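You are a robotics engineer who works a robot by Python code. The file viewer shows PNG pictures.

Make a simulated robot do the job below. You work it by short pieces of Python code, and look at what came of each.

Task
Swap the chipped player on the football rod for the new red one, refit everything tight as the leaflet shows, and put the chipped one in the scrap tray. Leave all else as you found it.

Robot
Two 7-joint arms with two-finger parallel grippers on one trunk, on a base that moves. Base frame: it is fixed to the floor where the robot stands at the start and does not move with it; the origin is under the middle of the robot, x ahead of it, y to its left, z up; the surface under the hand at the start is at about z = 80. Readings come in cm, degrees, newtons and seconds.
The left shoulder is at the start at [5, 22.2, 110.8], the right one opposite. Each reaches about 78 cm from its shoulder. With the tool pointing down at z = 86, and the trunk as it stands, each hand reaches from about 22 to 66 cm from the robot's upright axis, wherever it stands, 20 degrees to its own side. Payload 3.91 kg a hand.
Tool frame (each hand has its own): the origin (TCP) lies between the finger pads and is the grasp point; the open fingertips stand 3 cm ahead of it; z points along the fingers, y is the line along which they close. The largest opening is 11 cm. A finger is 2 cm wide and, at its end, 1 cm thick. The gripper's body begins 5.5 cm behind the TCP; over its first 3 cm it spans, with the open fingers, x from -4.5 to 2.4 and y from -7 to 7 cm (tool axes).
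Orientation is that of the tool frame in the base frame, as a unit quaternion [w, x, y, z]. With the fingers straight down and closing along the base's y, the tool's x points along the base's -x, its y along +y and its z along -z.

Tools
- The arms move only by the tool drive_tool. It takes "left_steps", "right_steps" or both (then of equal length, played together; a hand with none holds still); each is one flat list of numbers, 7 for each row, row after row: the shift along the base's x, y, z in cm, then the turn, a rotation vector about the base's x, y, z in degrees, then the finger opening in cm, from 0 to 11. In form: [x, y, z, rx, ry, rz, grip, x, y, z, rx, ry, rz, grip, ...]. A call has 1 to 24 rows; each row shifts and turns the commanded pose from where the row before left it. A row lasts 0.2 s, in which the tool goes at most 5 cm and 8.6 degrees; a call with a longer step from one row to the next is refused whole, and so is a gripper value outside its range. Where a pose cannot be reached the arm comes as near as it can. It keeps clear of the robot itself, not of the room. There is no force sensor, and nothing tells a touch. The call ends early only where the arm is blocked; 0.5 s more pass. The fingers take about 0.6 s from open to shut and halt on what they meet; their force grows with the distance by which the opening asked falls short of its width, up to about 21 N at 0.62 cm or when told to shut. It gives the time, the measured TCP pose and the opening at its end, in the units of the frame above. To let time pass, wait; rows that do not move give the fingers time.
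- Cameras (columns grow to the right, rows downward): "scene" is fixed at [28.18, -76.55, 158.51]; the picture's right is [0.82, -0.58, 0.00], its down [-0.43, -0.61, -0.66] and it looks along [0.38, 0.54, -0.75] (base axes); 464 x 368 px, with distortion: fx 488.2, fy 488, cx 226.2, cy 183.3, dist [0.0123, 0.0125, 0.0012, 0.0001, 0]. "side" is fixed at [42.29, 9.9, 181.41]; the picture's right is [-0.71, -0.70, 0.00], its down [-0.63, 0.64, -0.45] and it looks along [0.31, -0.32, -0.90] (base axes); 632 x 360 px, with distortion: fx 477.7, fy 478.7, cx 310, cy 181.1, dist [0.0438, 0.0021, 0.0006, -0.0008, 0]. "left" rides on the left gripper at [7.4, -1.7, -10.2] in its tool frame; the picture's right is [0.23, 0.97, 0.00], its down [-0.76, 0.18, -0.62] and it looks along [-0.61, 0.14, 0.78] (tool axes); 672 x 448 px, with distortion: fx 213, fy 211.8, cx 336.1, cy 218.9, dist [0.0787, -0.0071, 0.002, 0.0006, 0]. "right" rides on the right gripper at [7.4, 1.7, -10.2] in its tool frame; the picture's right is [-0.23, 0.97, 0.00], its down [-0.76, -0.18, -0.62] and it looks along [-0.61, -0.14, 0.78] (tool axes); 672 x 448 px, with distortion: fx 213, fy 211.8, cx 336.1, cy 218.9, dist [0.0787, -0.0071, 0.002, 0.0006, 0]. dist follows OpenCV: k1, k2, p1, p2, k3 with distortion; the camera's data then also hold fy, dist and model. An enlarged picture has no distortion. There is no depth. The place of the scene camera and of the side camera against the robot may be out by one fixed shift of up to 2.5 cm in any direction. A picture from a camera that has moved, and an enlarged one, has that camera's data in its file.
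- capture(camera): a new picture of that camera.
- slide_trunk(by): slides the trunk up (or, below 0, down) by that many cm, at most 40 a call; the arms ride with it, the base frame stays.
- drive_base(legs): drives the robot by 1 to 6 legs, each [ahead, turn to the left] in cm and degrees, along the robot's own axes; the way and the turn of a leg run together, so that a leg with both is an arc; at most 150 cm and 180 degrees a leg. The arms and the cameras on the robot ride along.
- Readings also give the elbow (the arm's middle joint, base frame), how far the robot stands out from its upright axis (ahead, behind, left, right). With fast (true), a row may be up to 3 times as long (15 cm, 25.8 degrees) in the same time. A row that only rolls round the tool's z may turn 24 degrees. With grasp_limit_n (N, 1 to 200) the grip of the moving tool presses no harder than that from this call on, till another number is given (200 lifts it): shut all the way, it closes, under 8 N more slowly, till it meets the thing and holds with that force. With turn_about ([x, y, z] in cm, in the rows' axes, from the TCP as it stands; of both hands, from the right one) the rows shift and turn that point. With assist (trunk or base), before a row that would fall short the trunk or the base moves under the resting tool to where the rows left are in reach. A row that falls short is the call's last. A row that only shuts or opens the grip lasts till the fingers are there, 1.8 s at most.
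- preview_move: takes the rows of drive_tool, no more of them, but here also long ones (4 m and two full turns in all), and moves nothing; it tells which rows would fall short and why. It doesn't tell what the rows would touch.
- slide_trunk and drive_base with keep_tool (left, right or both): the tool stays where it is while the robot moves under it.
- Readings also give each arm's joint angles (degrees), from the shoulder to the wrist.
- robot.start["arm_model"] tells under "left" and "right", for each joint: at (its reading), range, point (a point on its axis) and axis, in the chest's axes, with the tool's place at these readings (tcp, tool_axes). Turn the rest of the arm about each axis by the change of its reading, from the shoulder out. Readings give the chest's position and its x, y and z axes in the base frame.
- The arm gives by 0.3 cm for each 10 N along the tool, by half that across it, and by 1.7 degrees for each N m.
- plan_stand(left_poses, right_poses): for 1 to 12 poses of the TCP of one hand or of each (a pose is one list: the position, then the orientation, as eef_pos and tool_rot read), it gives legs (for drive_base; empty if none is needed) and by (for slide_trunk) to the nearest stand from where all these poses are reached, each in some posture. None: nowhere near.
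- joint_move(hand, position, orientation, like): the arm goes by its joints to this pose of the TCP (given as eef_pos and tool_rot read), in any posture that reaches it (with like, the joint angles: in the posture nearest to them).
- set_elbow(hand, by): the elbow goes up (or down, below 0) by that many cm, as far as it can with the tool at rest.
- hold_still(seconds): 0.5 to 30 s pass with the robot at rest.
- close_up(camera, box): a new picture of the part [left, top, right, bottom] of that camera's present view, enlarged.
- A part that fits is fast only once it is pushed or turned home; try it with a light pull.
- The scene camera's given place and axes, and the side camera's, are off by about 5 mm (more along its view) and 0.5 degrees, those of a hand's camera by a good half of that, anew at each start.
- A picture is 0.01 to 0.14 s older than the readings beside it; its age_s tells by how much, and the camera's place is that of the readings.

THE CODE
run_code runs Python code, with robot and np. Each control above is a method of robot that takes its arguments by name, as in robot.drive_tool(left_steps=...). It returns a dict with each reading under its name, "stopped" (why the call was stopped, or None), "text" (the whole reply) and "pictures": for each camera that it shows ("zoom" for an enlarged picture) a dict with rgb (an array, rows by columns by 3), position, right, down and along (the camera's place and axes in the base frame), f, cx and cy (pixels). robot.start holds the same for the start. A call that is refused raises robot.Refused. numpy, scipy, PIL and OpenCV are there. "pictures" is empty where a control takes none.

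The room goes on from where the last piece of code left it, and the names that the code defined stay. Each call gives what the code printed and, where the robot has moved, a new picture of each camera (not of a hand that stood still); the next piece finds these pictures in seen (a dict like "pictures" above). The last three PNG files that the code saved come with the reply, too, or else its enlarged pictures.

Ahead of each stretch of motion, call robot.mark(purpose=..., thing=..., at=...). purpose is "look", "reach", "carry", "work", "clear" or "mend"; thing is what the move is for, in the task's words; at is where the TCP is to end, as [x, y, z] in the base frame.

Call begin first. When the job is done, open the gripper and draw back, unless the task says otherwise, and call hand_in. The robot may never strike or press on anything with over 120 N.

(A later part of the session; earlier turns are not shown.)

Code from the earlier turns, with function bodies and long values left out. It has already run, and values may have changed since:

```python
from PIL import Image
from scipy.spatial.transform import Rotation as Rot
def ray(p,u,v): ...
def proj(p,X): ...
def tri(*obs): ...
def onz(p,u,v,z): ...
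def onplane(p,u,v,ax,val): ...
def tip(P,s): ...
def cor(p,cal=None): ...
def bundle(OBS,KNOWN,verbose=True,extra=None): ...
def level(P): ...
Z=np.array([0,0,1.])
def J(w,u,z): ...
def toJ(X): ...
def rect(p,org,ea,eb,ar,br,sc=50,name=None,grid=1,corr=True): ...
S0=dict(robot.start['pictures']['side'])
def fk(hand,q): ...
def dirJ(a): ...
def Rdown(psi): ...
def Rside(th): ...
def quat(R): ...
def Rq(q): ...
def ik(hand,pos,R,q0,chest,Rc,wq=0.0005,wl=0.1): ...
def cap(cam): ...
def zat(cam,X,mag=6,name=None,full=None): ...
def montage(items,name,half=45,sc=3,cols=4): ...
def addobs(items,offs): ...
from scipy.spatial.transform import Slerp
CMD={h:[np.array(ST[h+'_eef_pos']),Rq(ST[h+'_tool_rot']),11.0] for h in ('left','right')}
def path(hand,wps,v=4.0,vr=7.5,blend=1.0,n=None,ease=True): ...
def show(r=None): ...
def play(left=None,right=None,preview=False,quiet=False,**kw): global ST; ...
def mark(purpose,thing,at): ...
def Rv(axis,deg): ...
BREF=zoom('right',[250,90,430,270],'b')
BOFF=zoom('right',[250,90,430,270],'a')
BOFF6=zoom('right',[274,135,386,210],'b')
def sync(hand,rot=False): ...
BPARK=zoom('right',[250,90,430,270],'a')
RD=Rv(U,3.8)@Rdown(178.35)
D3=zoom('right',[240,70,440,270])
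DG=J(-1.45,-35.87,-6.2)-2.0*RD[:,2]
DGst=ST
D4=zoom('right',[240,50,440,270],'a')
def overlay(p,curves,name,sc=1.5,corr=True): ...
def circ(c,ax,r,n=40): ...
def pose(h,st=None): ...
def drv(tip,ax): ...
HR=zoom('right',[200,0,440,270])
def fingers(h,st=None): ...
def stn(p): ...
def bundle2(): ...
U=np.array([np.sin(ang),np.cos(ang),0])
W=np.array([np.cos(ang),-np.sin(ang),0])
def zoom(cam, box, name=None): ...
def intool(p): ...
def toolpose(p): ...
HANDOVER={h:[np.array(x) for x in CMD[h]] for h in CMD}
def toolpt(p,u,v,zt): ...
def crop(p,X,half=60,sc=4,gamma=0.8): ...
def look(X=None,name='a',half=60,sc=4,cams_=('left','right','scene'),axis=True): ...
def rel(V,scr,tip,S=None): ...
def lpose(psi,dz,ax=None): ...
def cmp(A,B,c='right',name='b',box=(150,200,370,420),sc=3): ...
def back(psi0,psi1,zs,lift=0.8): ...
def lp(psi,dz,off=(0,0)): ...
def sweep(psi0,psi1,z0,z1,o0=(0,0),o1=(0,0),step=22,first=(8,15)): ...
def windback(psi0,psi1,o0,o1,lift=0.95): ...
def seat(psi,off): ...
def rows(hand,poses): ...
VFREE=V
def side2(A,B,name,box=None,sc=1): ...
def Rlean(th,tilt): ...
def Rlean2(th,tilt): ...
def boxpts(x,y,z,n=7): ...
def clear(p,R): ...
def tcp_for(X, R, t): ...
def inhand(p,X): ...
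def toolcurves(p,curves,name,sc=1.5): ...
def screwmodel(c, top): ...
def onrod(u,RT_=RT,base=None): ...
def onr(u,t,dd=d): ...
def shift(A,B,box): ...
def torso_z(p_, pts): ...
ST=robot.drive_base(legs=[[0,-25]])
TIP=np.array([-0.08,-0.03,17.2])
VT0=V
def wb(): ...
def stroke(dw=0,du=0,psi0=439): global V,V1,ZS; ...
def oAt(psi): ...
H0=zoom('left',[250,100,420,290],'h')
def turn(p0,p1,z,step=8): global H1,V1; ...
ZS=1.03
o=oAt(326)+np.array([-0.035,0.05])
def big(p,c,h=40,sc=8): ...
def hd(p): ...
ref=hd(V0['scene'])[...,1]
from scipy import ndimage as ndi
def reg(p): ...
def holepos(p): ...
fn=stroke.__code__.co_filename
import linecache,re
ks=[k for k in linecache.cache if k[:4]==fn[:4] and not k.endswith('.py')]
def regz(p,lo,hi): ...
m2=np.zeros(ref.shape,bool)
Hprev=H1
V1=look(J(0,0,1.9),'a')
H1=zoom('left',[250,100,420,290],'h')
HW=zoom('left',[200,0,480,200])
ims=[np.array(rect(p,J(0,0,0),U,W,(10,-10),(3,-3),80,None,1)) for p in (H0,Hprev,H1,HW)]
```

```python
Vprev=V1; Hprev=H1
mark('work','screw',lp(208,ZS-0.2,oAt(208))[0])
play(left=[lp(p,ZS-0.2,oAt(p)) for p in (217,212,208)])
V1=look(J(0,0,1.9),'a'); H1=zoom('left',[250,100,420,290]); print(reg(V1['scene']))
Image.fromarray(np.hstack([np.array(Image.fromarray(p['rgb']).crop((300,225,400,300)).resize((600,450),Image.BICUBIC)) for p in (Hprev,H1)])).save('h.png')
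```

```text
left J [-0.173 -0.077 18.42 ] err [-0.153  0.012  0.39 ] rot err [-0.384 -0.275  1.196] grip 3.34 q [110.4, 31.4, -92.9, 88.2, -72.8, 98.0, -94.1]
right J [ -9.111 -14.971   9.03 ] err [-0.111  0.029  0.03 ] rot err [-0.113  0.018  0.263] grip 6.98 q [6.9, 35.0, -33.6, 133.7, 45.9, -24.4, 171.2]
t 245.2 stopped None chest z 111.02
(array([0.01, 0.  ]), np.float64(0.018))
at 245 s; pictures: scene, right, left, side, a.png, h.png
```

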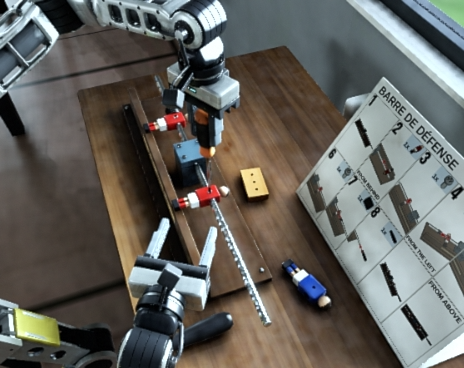

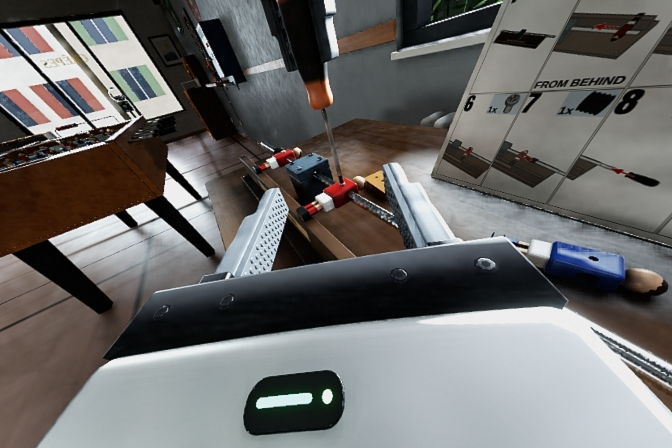

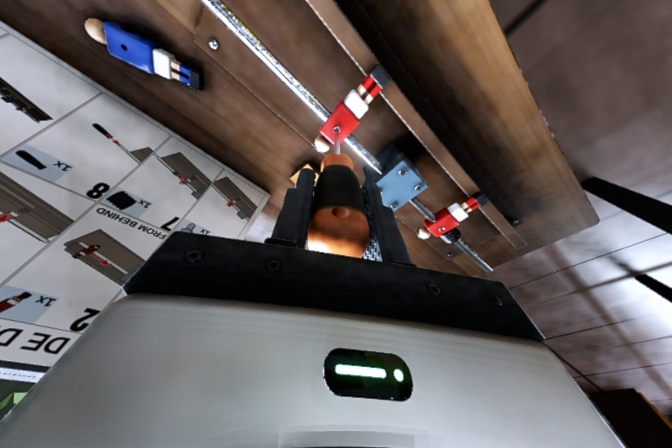

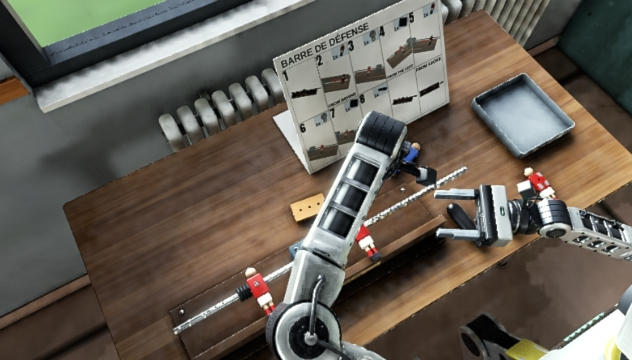

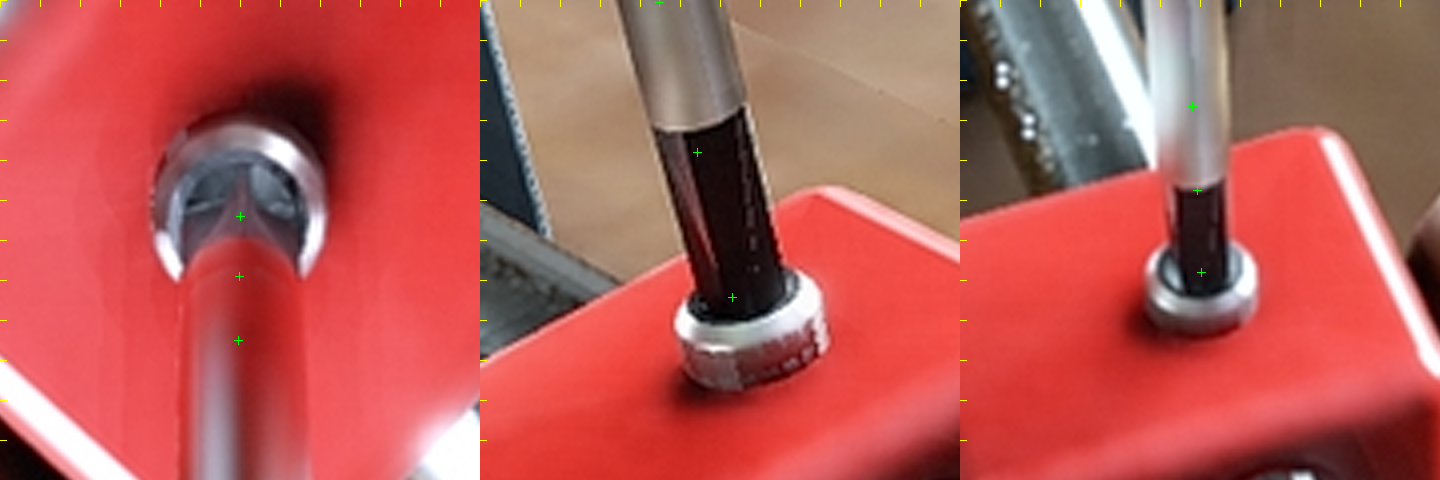

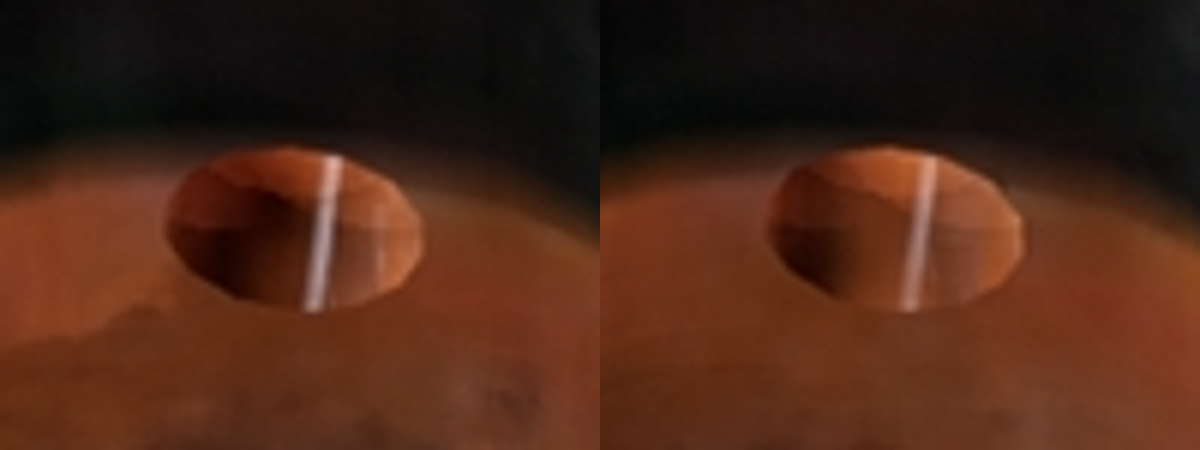

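```python
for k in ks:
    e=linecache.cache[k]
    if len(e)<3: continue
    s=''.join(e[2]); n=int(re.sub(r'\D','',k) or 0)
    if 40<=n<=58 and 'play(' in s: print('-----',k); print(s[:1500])
print(toJ(DG),RD)
for h in HANDOVER: print(h,toJ(HANDOVER[h][0]),HANDOVER[h][1],HANDOVER[h][2])
```

```text
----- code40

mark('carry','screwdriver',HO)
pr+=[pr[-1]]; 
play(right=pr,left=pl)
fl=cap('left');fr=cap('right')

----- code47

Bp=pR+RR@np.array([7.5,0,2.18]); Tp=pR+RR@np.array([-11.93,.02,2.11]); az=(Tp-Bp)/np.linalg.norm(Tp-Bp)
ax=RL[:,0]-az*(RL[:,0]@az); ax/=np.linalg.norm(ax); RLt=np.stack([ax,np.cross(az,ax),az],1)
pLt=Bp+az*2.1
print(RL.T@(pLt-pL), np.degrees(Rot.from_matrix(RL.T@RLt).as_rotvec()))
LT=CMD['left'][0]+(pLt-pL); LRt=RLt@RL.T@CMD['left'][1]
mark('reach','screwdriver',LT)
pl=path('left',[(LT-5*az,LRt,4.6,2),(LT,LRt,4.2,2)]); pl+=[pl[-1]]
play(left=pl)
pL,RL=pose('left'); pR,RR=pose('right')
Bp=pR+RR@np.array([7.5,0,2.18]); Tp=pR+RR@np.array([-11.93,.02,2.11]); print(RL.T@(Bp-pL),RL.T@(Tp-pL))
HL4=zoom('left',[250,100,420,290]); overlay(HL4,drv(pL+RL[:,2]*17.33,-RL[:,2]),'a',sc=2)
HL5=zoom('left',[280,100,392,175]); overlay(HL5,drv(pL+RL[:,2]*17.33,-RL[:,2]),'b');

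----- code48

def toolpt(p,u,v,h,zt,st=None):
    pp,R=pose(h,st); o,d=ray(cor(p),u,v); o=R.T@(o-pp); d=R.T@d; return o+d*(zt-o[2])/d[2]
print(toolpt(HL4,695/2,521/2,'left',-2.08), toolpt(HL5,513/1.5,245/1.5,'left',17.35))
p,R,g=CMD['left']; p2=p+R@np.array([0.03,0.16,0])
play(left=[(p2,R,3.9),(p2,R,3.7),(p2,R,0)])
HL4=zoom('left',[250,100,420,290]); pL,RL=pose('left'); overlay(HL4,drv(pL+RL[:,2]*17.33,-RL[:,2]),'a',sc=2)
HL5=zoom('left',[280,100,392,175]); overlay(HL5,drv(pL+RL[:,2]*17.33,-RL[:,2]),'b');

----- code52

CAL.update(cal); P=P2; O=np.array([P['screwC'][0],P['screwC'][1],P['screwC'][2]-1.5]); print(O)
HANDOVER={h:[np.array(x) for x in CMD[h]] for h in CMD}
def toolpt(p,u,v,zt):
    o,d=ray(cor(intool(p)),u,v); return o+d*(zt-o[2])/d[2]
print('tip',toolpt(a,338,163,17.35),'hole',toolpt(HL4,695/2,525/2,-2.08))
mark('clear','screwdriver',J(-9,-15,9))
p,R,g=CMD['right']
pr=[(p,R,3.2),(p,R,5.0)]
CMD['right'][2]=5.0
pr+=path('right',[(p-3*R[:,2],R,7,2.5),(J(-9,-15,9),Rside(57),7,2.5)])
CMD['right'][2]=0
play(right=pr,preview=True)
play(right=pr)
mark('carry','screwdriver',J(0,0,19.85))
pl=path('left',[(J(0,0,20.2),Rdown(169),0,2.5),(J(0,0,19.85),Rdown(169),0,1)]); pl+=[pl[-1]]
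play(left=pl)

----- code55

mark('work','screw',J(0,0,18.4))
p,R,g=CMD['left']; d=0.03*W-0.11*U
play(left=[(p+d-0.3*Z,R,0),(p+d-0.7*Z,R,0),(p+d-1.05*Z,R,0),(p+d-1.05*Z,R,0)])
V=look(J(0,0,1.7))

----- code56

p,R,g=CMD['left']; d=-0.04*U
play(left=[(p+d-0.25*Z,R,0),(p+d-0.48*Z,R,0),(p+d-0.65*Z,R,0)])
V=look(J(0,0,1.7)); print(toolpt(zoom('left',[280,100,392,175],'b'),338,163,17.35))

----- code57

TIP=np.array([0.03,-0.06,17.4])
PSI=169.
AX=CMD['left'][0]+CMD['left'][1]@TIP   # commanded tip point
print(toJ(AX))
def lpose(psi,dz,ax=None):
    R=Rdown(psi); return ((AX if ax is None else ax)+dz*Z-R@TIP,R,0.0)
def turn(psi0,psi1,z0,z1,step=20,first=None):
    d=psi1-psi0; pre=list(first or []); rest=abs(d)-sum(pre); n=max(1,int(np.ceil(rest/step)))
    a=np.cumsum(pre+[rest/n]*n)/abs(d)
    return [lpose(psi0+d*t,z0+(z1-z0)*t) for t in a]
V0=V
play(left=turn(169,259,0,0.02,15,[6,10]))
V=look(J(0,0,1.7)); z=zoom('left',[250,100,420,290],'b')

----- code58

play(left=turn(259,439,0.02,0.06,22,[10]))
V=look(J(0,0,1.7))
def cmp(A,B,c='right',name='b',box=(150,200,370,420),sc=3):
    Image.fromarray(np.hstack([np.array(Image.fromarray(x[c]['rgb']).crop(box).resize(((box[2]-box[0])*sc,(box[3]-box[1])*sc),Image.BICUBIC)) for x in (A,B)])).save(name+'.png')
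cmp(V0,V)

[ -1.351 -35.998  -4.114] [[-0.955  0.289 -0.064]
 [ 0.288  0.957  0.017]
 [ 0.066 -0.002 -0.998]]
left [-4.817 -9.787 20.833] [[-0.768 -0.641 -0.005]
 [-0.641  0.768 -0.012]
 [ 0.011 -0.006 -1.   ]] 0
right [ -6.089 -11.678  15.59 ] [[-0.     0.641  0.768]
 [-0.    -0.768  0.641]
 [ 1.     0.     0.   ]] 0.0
at 245 s; pictures: none, as the robot has not moved
```

```python
sd=cap('side'); sc_=cap('scene')
a=np.array(rect(S0,J(0,0,-6.0),U,W,(-15,-65),(22,-24),22,None,5)); b=np.array(rect(sd,J(0,0,-6.0),U,W,(-15,-65),(22,-24),22,None,5))
Image.fromarray(np.hstack([a,b])).save('a.png')
Image.fromarray(np.hstack([D3['rgb'],D4['rgb']]) if D3['rgb'].shape==D4['rgb'].shape else D4['rgb']).save('b.png')
```

```text
at 245 s; pictures: b.png
```

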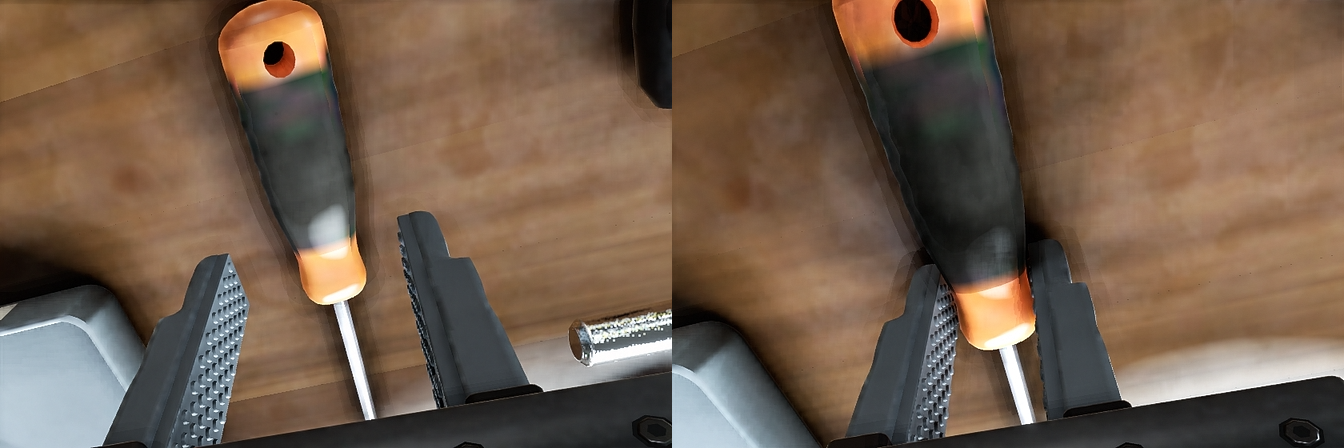

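```python
LH,LHR,_=HANDOVER['left']; RH,RHR,_=HANDOVER['right']
LH2=LH-0.15*Z
pl0=[lp(209,ZS+0.15,oAt(208)),lp(209,ZS+0.6,oAt(208))]
sv=CMD['left']; CMD['left']=list(pl0[-1])
pl=pl0+path('left',[(lp(209,ZS+2.0,oAt(208))[0],None,0,1.5),(LH2,LHR,0,3)]); CMD['left']=sv
pl+=[pl[-1]]
pr=path('right',[(RH-3.8*RHR[:,2],RHR,5.5)],n=len(pl)-1)
play(left=pl,right=pr,preview=True)
mid=Slerp([0,1],Rot.from_matrix([RD,RHR]))(0.5).as_matrix()
pr2=path('right',[(RH-3.8*RHR[:,2],RHR,5.5),(RH,RHR,4),(J(-6,-24,14),mid,0),(DG+7*Z,RD,0),(DG,RD,0)])
play(right=pr2,preview=True)
print(DGst['right_joint angles'],DGst['chest position'],ST['chest position'])
print([ (j['range']) for j in robot.start['arm_model']['right']['joints']] if 'joints' in robot.start['arm_model']['right'] else robot.start['arm_model']['right'])
```

```text
9 rows: every row is in reach
24 rows: every row is in reach
[86.7, 48.5, -100.6, 97.0, 89.1, -79.6, 51.3] [12.76, -23.44, 110.37] [12.77, -23.54, 111.02]
{'at': [-17.23, 116.22, 19.49, 112.05, 113.47, -81.23, 28.61], 'range': [[-66.0, 170.0], [-23.0, 147.0], [-147.0, 147.0], [2.0, 144.0], [-164.0, 164.0], [-115.0, 115.0], [-172.0, 172.0]], 'point': [[5.0, -15.78, 0.0], [5.0, -22.22, 0.0], [6.17, -30.23, 3.77], [10.87, -48.63, 12.57], [19.85, -45.81, 11.96], [36.84, -36.54, 8.97], [36.84, -36.54, 3.47]], 'axis': [[0.0, -1.0, 0.0], [-0.9551, 0.0, 0.2963], [0.1309, -0.8971, 0.422], [-0.0682, 0.4165, 0.9066], [0.8675, 0.4735, -0.1523], [0.4791, -0.8778, 0.0], [0.0001, 0.0, -1.0]], 'slides': [False, False, False, False, False, False, False], 'tcp': [36.85, -36.54, -10.03], 'tool_axes': [[-1.0, -0.0003, -0.0001], [-0.0003, 1.0, 0.0], [0.0001, 0.0, -1.0]]}
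at 245 s; pictures: scene, side
```

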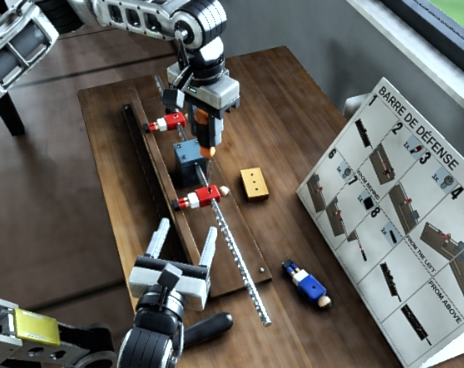

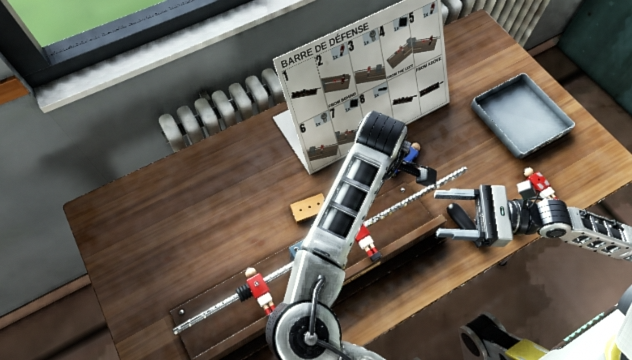

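```python
ch=np.array(ST['chest position']);Rc=np.array(ST['chest axes']).T
print({k:v for k,v in ST.items() if 'elbow' in k}, toJ(np.array(ST['right_elbow'])) if 'right_elbow' in ST else '')
q=np.array(ST['right_joint angles'])
for p,R,g in pr2:
    q,e=ik('right',p,R,q,ch,Rc); pts=fk('right',q)[2]
    print(q.round(0),round(e,2),'elbow',toJ(ch+Rc@pts[3]).round(0),'wrist',toJ(ch+Rc@pts[5]).round(0))
```

```text
{'left_elbow': [50.46, 4.21, 120.04], 'right_elbow': [12.82, -63.22, 86.25]} [-36.309 -52.093  -1.26 ]
[ -4.   5. -14. 136.  55. -53. 145.] 0.0 elbow [-41. -38.  -6.] wrist [-19. -31.  11.]
[  2.  -2. -13. 138.  48. -62. 150.] 0.0 elbow [-39. -34.  -6.] wrist [-19. -30.  15.]
[  6.  -4. -16. 134.  44. -62. 152.] 0.0 elbow [-36. -33.  -6.] wrist [-17. -28.  16.]
[ 10.  -1. -14. 132.  50. -65. 149.] 0.0 elbow [-34. -35.  -5.] wrist [-16. -29.  16.]
[ 14.   4. -12. 131.  58. -69. 145.] 0.0 elbow [-32. -37.  -5.] wrist [-14. -31.  17.]
[ 18.  10. -11. 128.  67. -72. 142.] 0.0 elbow [-30. -41.  -4.] wrist [-13. -33.  18.]
[ 23.  18. -12. 126.  75. -72. 138.] 0.0 elbow [-28. -45.  -2.] wrist [-11. -35.  19.]
[ 28.  28. -17. 123.  85. -69. 134.] 0.0 elbow [-27. -49.   1.] wrist [-10. -36.  20.]
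[ 35.  38. -24. 120.  94. -66. 127.] 0.0 elbow [-26. -53.   5.] wrist [ -9. -37.  22.]
[ 42.  44. -31. 117. 102. -67. 120.] 0.0 elbow [-25. -56.   8.] wrist [ -7. -38.  23.]
[ 49.  48. -36. 114. 107. -69. 114.] 0.0 elbow [-24. -57.  11.] wrist [ -6. -38.  24.]
[ 55.  50. -42. 112. 111. -73. 107.] 0.0 elbow [-24. -58.  13.] wrist [ -5. -39.  25.]
[ 61.  52. -49. 109. 113. -76. 100.] 0.0 elbow [-23. -58.  15.] wrist [ -4. -39.  26.]
[ 68.  53. -57. 106. 114. -78.  93.] 0.0 elbow [-23. -58.  17.] wrist [ -3. -39.  26.]
[ 74.  54. -66. 103. 115. -80.  86.] 0.0 elbow [-22. -58.  19.] wrist [ -2. -39.  26.]
[ 81.  53. -74. 101. 115. -82.  79.] 0.0 elbow [-22. -58.  21.] wrist [ -1. -39.  26.]
[ 86.  53. -82. 100. 114. -83.  73.] 0.0 elbow [-21. -58.  22.] wrist [ -1. -38.  25.]
[ 90.  52. -88.  99. 112. -84.  68.] 0.0 elbow [-21. -58.  24.] wrist [ -0. -38.  25.]
[ 93.  51. -93.  98. 108. -84.  63.] 0.0 elbow [-21. -57.  25.] wrist [  0. -37.  24.]
[ 95.  50. -96.  98. 104. -85.  58.] 0.0 elbow [-20. -57.  25.] wrist [  0. -37.  24.]
[ 96.  49. -99.  98. 100. -85.  54.] 0.0 elbow [-20. -57.  25.] wrist [  0. -36.  23.]
[  94.   49. -100.   98.   95.  -85.   52.] 0.0 elbow [-20. -57.  25.] wrist [ -0. -36.  21.]
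[ 87.  48. -99.  97.  90. -82.  51.] 0.0 elbow [-20. -56.  22.] wrist [ -0. -36.  17.]
[ 83.  48. -97.  96.  87. -81.  51.] 0.0 elbow [-20. -56.  21.] wrist [ -0. -36.  15.]
at 245 s; pictures: none, as the robot has not moved
```

```python
mark('carry','screwdriver',LH2)
play(left=pl,right=pr)
HRn=zoom('right',[200,0,440,270]); overlay(HRn,fingers('right')+drv(pose('left')[0]+pose('left')[1]@TIP,-pose('left')[1][:,2]),'a',sc=2)
pL,RL=pose('left'); pR,RR=pose('right')
print('tip in right',RR.T@(pL+RL@TIP-pR),'butt',RR.T@(pL+RL@np.array([0,0,-2.2])-pR))
Vs=look(J(0,0,1.6),'b',cams_=('scene','side'))
```

```text
left J [-4.923 -9.712 20.55 ] err [-0.106  0.074 -0.132] rot err [ 0.016  0.099 -0.489] grip 3.34 q [115.9, 19.0, -93.0, 89.6, -65.0, 95.0, -55.3]
right J [ -8.172 -14.843  15.64 ] err [ 0.101 -0.055  0.05 ] rot err [-0.338  0.06   0.238] grip 5.47 q [8.2, 14.1, -19.9, 139.5, 45.7, -51.8, 166.9]
t 247.5 stopped None chest z 110.97
tip in right [-12.257  -0.196   6.004] butt [ 7.144 -0.256  6.055]
at 248 s; pictures: scene, right, left, side, a.png, b.png
```

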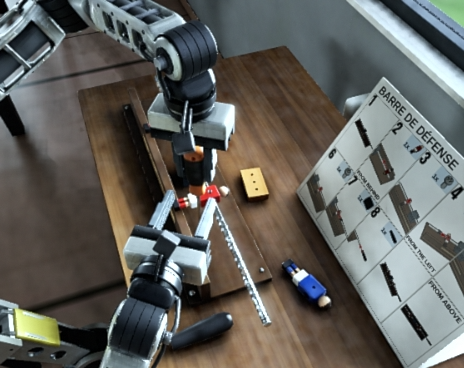

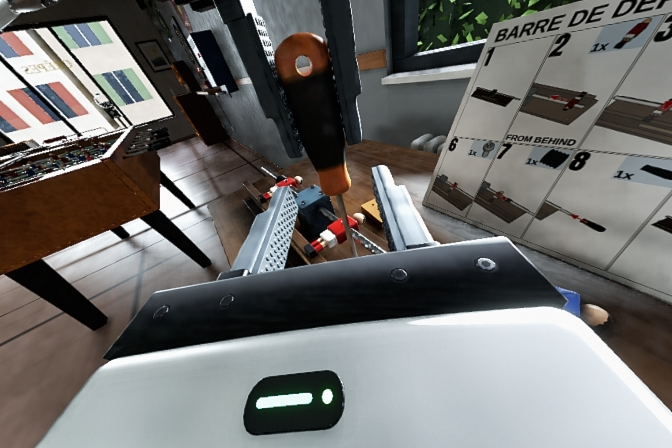

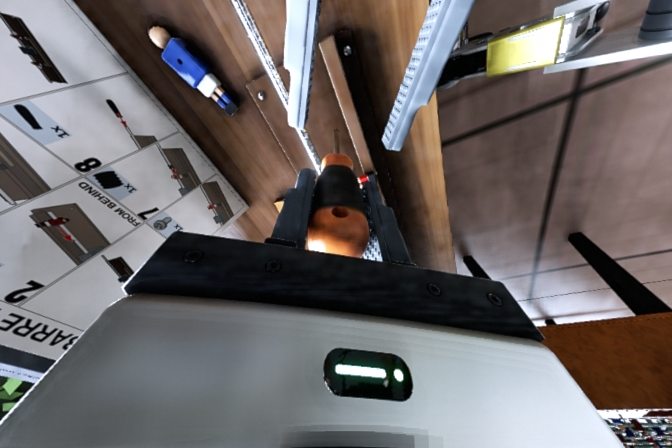

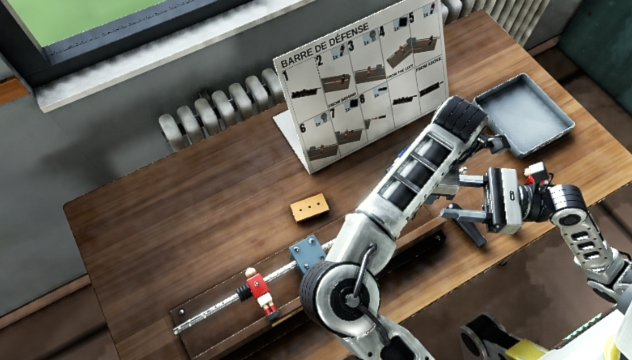

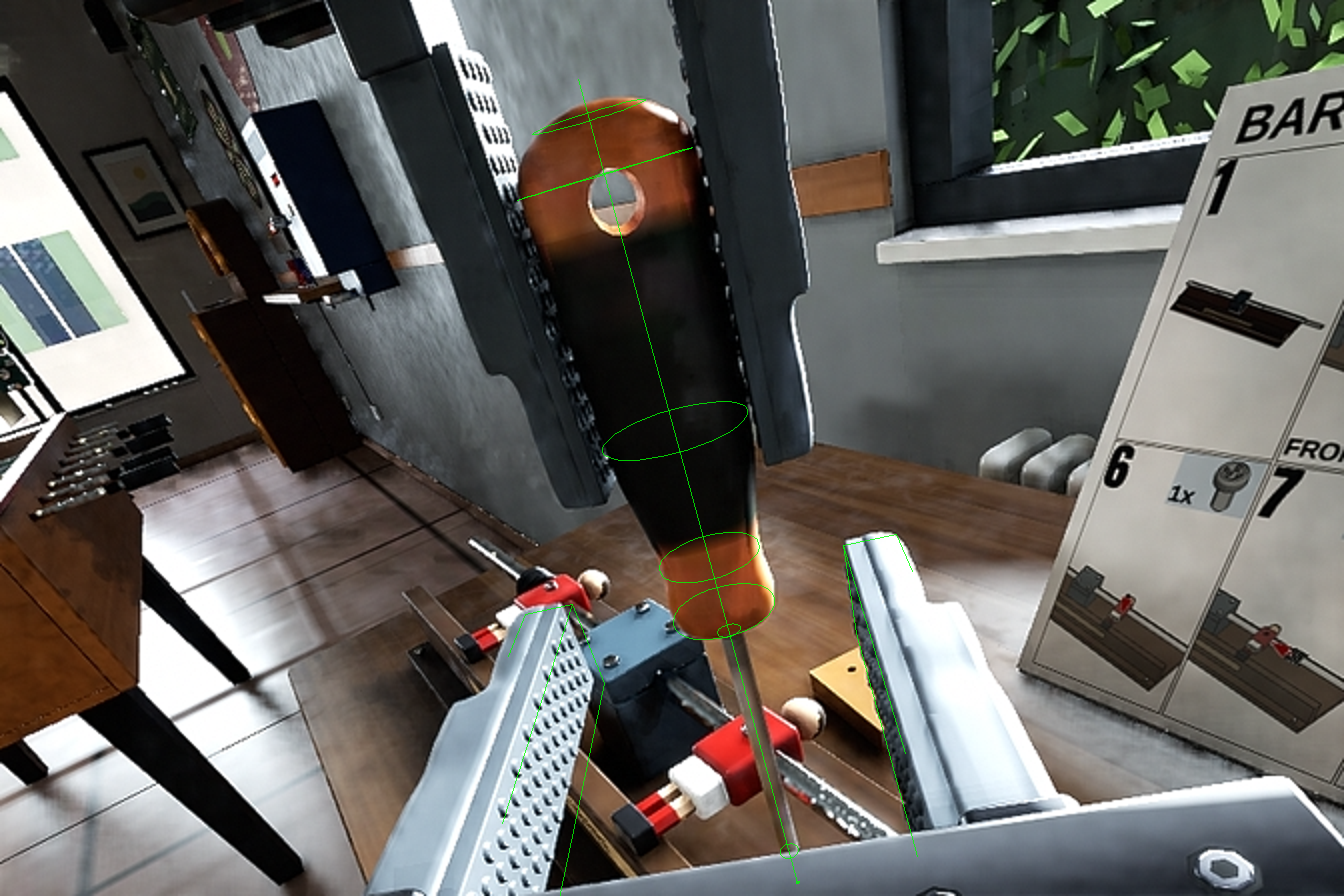

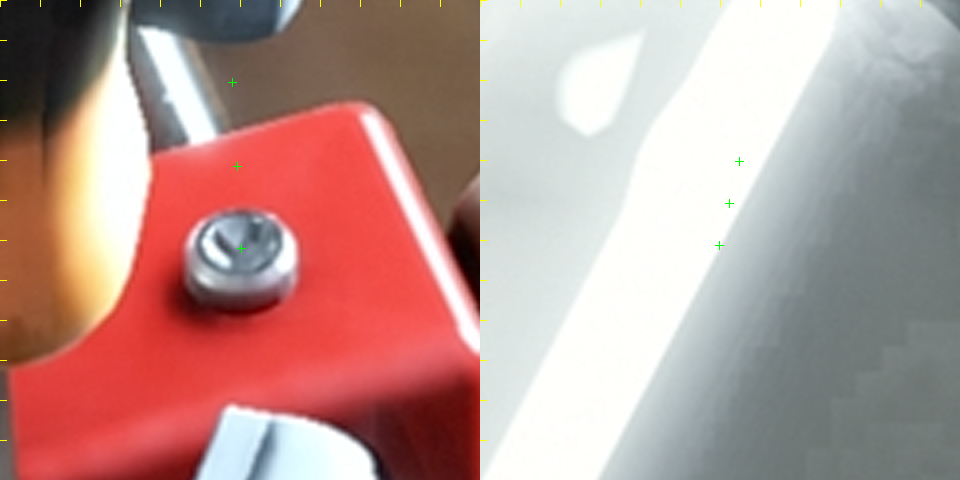

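```python
p,R,g=CMD['right']; RG=p+R@np.array([-0.3,-0.13,3.9])
mark('reach','screwdriver',RG)
pr=path('right',[(RG,R,4.0,1.6)]); pr+=[pr[-1],(RG,R,0.0)]
play(right=pr)
HRn=zoom('right',[200,0,440,270]); side2(HR,HRn,'a')
pL,RL=pose('left'); pR,RR=pose('right')
print('tip in right',RR.T@(pL+RL@TIP-pR),'butt',RR.T@(pL+RL@np.array([0,0,-2.2])-pR))
```

```text
left J [-4.942 -9.717 20.52 ] err [-0.125  0.069 -0.162] rot err [-0.05   0.192 -0.598] grip 3.34 q [115.8, 19.0, -93.0, 89.7, -65.1, 94.9, -55.3]
right J [ -6.156 -11.711  15.36 ] err [-0.018 -0.19   0.07 ] rot err [-0.272  0.106  0.162] grip 2.64 q [8.1, -1.1, -19.3, 133.1, 42.3, -58.4, 156.3]
t 249.9 stopped None chest z 110.93
tip in right [-12.028  -0.073   2.227] butt [ 7.372 -0.145  2.324]
at 250 s; pictures: scene, right, side, a.png
```

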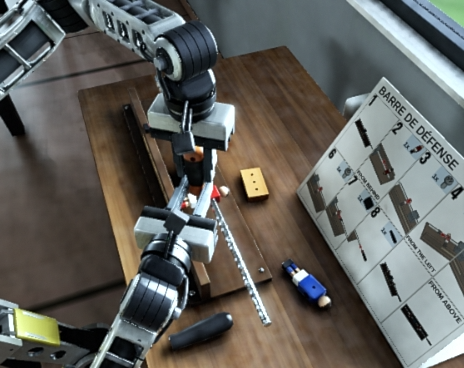

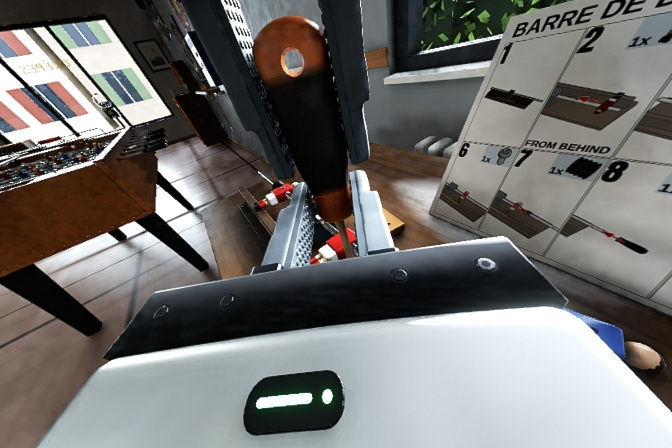

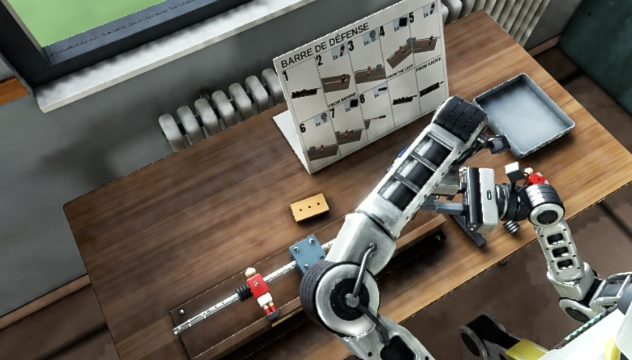

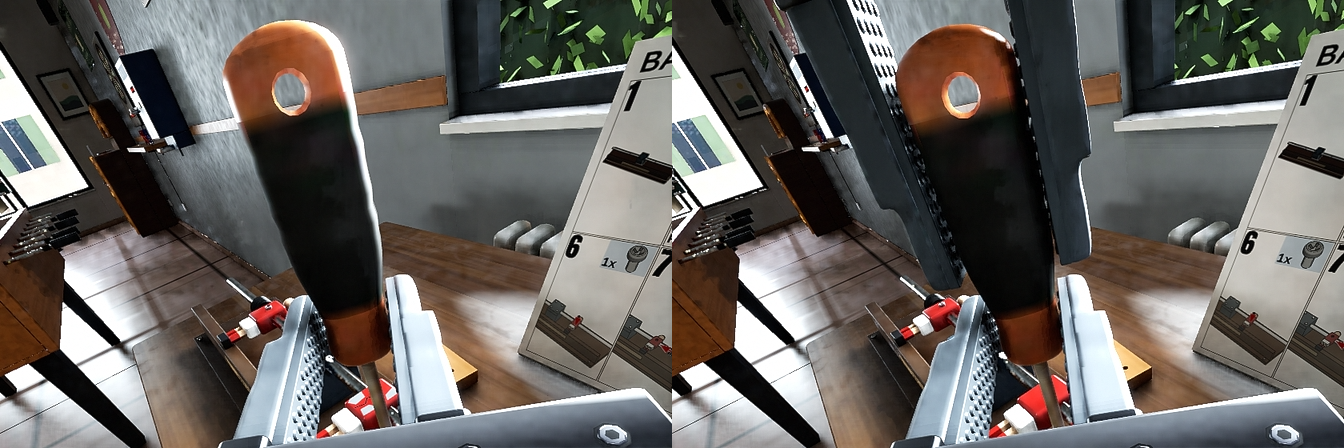

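```python
p,R,g=CMD['left']
pl0=[(p,R,3.6),(p,R,5.6)]
sv=CMD['left']; CMD['left']=list(pl0[-1])
pl1=path('left',[(p-3.8*R[:,0]+2.0*Z,R,6,2.2),(J(-10,19,24),Rdown(190),8,3.2)]); CMD['left']=sv
pr=path('right',[(J(-6,-24,14),mid,0),(DG+7*Z,RD,0),(DG+1.3*Z,RD,0,2.5)]); pr+=[pr[-1]]
print([toJ(p+R@np.array([-12,0,2.2])).round(0).tolist() for p,R,g in pr])
pl=pl0+pl1; PR=[tuple(CMD['right'])]*5+pr
print([toJ(p).round(1).tolist() for p,R,g in pl]); print(len(PR))
play(left=pl,right=PR,preview=True)
```

```text
[[-5.0, -11.0, 3.0], [-4.0, -13.0, 3.0], [-4.0, -15.0, 3.0], [-3.0, -17.0, 3.0], [-2.0, -19.0, 3.0], [-2.0, -21.0, 3.0], [-1.0, -23.0, 4.0], [-0.0, -25.0, 4.0], [0.0, -27.0, 4.0], [1.0, -28.0, 5.0], [2.0, -29.0, 4.0], [4.0, -31.0, 4.0], [5.0, -32.0, 3.0], [6.0, -33.0, 3.0], [7.0, -34.0, 2.0], [8.0, -34.0, 2.0], [9.0, -35.0, 1.0], [10.0, -36.0, 1.0], [10.0, -36.0, -0.0], [10.0, -36.0, -2.0], [10.0, -36.0, -5.0], [10.0, -36.0, -6.0], [10.0, -36.0, -6.0]]
[[-4.8, -9.8, 20.7], [-4.8, -9.8, 20.7], [-4.3, -9.1, 21.1], [-3.3, -7.6, 22.1], [-3.0, -5.5, 22.7], [-3.8, -2.6, 22.9], [-4.6, 0.3, 23.0], [-5.5, 3.2, 23.2], [-6.3, 6.1, 23.3], [-7.1, 9.0, 23.5], [-8.0, 11.9, 23.6], [-8.8, 14.7, 23.8], [-9.6, 17.6, 23.9], [-10.0, 19.0, 24.0]]
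28
28 rows: every row is in reach
at 250 s; pictures: scene, side
```

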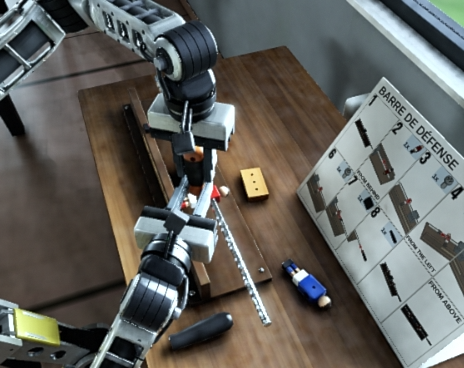

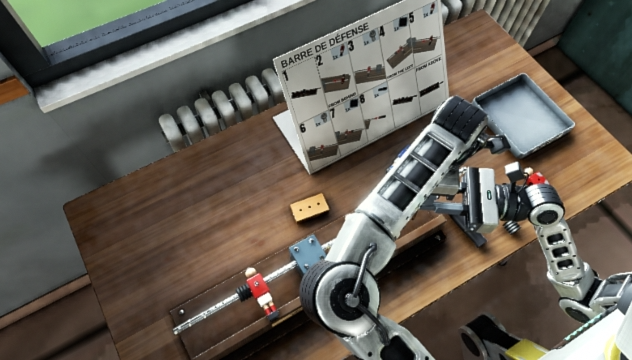

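```python
mark('clear','screwdriver',J(-10,19,24))
play(left=pl,quiet=True)
mark('carry','screwdriver',DG)
play(right=pr)
D5=zoom('right',[240,50,440,270]); side2(D4,D5,'a')
pR,RR=pose('right'); print(toJ(toolpose(D5)[0]),toJ(toolpose(D4)[0]))
sdz=zoom('scene',[215,260,345,368],'b')
```

```text
left J [-9.89  19.024 24.02 ] err [0.11  0.024 0.02 ] rot err [-0.025  0.112 -0.327] grip 7.94 q [123.2, 65.8, -91.8, 104.2, -68.5, 113.7, -128.5]
right J [ -1.441 -35.969  -2.88 ] err [-0.09   0.028 -0.066] rot err [ 0.147 -0.206 -0.123] grip 2.64 q [64.6, 46.8, -68.8, 97.5, 76.1, -96.5, 49.9]
t 258.7 stopped None chest z 110.75
[ -1.353 -35.81   -2.831] [ -1.302 -36.03   -4.083]
at 259 s; pictures: scene, right, left, side, a.png, b.png
```

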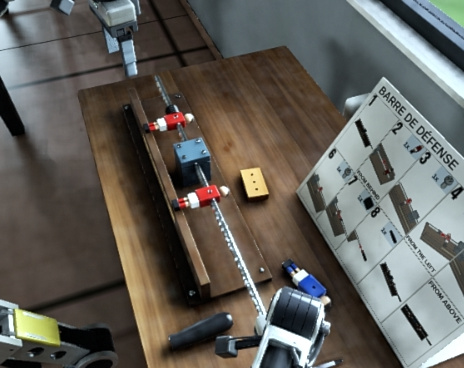

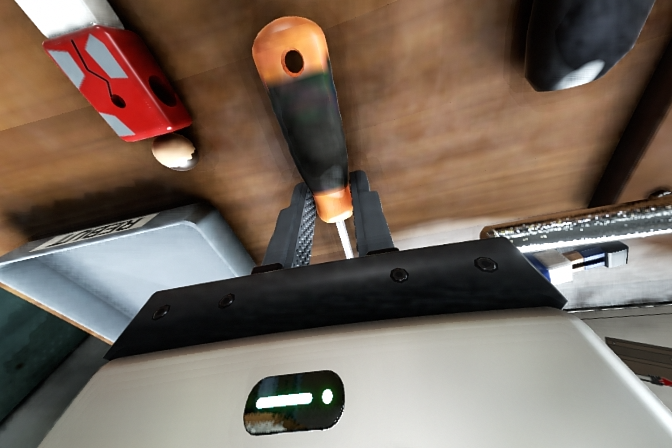

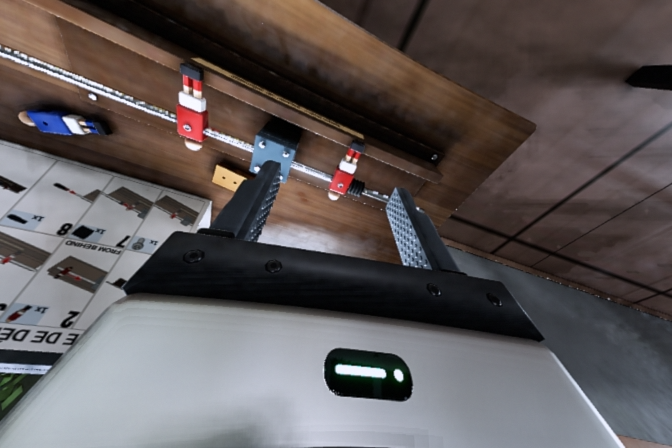

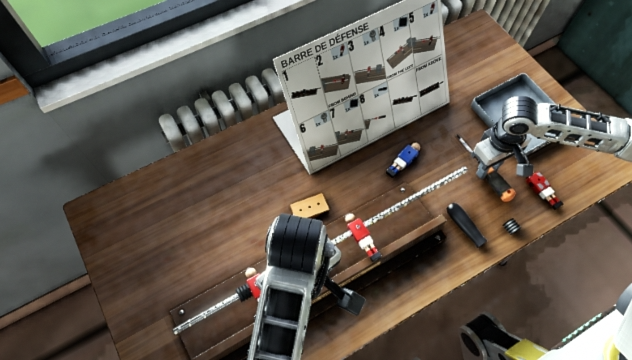

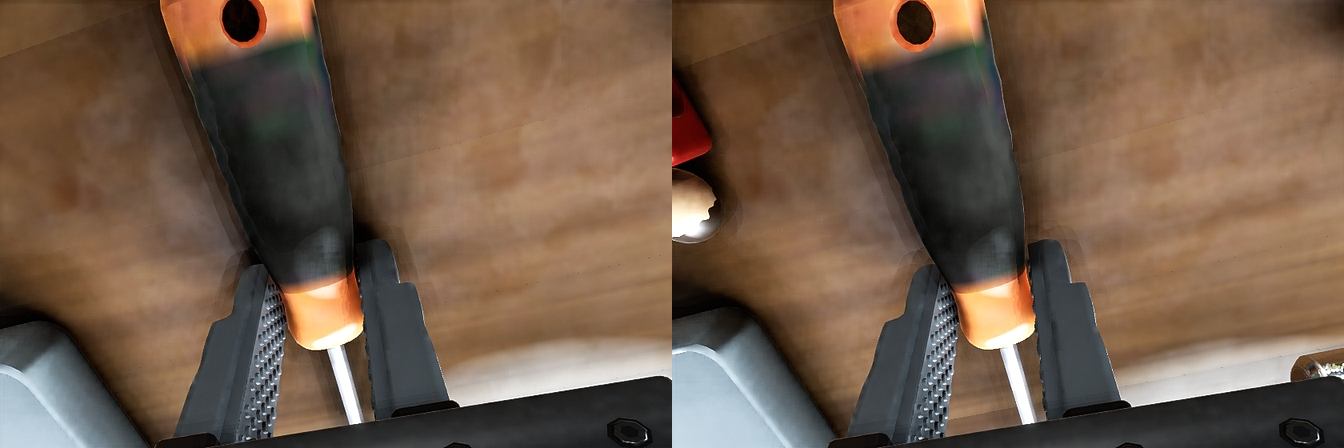

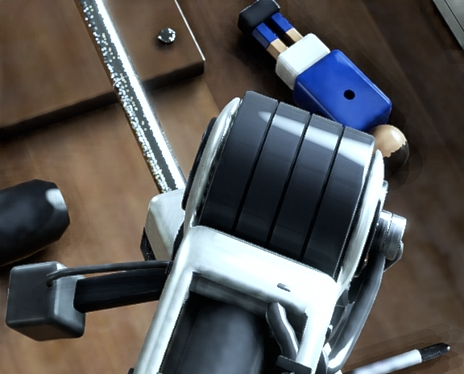

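```python
Dn=DG+0.07*Z
play(right=[(Dn+0.7*Z,RD,0),(Dn+0.3*Z,RD,0),(Dn+0.08*Z,RD,0),(Dn,RD,0),(Dn,RD,0)],quiet=True)
D6=zoom('right',[240,50,440,270])
mark('clear','screwdriver',Dn+5*Z)
play(right=[(Dn,RD,3.0),(Dn,RD,4.4)])
D7=zoom('right',[240,50,440,270]); side2(D6,D7,'a'); print(toJ(toolpose(D7)[0]))
SB=zat('side',J(-14.4,-29,-6),4,'b')
```

```text
left J [-10.028  19.153  24.09 ] err [-0.028  0.153  0.09 ] rot err [-0.112 -0.025 -0.327] grip 7.94 q [123.2, 65.8, -91.8, 104.2, -68.5, 113.7, -128.5]
right J [ -1.278 -36.112  -3.95 ] err [ 0.072 -0.114  0.094] rot err [ 0.144 -0.206 -0.237] grip 4.43 q [63.5, 46.6, -69.2, 96.7, 75.1, -95.2, 49.3]
t 260.8 stopped None chest z 110.75
[ -1.458 -35.968  -3.856]
at 261 s; pictures: scene, right, side, a.png, b.png
```

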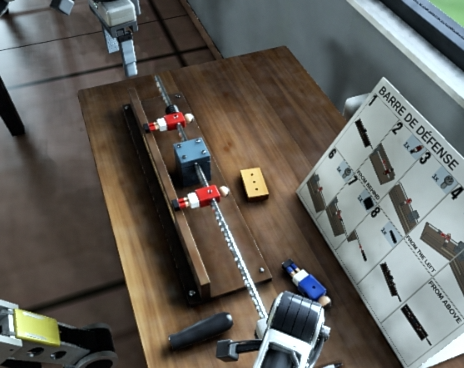

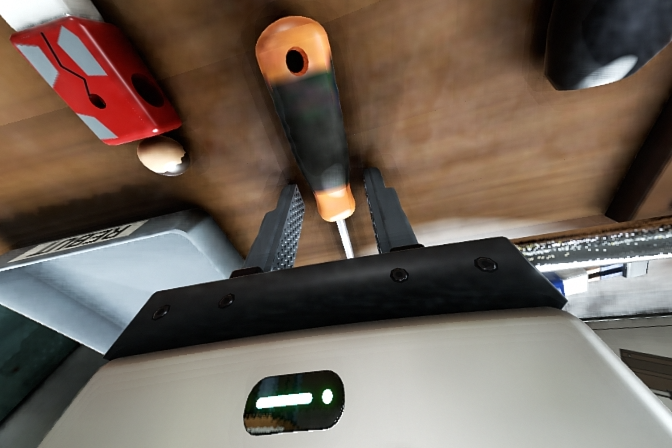

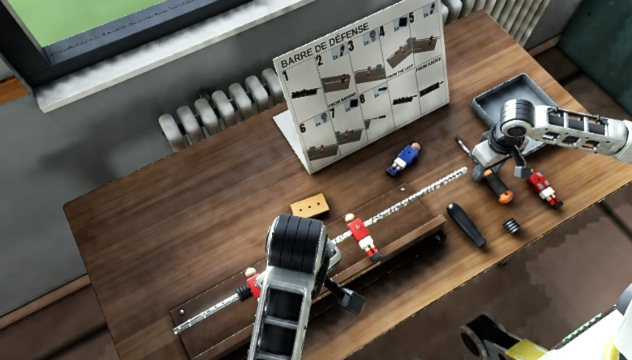

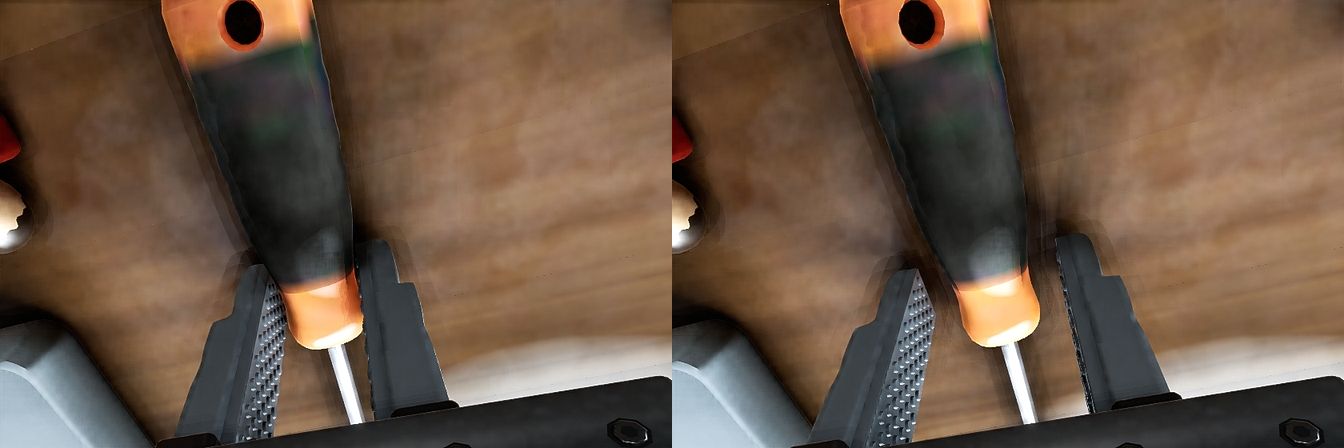

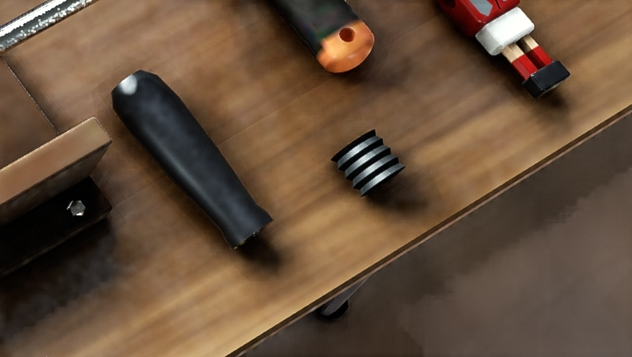

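```python
rect(SB,J(0,0,-6.0),U,W,(-19,-37),(-2,-19),60,'a',1)
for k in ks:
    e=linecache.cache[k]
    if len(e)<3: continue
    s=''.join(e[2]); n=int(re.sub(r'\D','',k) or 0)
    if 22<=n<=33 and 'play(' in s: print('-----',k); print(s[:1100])
Image.fromarray(np.vstack([np.hstack([BREF['rgb'],BOFF['rgb']]),np.hstack([BOFF6['rgb'],BPARK['rgb']])])).save('b.png')
for n in ('BREF','BREF2','BOFF','BOFF6','BPARK','HREF','HREF6','HOFF','HOFF6','HPARK'):
    p_,R_=toolpose(globals()[n]); print(n,toJ(p_),np.degrees(np.arctan2(R_[:,0]@U,R_[:,0]@W)).round(2),(np.array([R_[:,2]@W,R_[:,2]@U])*57.3).round(2),round(globals()[n]['f']))
```

```text
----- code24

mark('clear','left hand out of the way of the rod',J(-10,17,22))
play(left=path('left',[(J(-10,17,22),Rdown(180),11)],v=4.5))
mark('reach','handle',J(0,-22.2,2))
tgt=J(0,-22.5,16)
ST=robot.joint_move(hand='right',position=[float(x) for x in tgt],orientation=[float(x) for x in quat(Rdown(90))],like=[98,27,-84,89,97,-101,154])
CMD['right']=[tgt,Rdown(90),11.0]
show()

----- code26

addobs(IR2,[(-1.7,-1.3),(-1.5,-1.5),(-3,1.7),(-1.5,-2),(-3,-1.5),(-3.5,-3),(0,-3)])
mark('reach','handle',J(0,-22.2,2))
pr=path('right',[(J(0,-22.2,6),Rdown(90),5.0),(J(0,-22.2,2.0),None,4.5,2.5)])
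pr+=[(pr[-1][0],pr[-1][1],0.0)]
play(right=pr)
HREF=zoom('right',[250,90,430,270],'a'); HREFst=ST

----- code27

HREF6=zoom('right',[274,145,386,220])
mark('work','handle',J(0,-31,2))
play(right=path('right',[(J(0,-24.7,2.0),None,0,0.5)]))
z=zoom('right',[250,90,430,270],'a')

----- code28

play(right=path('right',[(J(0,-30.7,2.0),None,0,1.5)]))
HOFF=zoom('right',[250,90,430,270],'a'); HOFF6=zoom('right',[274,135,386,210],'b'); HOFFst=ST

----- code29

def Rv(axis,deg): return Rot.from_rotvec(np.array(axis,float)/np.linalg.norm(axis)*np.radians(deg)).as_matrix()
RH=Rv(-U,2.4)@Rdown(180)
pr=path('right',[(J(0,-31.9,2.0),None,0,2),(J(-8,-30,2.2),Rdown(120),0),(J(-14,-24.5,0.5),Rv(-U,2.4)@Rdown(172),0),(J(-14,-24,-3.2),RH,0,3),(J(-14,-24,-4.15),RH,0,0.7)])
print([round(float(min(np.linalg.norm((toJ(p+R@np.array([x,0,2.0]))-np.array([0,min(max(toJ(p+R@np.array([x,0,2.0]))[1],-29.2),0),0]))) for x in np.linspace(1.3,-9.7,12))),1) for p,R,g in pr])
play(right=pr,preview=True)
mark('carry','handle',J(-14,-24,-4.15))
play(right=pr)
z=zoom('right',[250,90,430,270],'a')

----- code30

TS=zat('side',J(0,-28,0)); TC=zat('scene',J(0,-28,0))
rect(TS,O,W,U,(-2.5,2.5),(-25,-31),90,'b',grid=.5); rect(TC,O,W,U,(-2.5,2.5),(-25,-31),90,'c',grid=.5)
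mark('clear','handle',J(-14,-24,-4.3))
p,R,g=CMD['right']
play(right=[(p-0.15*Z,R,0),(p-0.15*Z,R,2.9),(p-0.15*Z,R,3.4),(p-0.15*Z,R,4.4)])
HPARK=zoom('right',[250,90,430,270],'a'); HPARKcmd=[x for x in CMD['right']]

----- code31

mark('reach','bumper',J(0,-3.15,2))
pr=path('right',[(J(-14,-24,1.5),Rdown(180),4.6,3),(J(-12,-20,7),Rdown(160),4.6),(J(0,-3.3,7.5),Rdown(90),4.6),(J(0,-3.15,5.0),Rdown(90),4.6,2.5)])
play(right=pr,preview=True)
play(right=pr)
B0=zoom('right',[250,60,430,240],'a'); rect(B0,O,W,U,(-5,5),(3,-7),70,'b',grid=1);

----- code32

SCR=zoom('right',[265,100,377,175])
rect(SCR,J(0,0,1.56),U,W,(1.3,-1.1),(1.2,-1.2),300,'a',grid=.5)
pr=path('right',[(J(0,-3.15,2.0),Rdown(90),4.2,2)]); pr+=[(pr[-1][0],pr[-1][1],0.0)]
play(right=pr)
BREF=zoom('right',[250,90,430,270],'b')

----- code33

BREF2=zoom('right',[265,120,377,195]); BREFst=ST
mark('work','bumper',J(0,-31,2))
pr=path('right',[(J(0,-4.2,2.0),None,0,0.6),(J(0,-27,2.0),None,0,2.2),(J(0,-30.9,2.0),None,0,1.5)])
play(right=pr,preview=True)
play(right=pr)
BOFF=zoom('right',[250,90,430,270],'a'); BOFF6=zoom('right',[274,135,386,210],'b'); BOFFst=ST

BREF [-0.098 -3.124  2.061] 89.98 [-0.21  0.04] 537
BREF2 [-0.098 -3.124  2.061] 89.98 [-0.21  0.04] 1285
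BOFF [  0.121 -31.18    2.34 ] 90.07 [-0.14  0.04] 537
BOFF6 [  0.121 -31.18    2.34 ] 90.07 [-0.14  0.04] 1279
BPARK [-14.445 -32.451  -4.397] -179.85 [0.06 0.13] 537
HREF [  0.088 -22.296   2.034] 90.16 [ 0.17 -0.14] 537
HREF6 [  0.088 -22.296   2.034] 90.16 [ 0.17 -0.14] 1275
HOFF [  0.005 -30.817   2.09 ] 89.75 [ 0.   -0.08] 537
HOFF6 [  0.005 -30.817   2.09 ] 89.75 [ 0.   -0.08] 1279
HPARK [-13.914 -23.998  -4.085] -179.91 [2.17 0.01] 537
at 261 s; pictures: a.png, b.png
```

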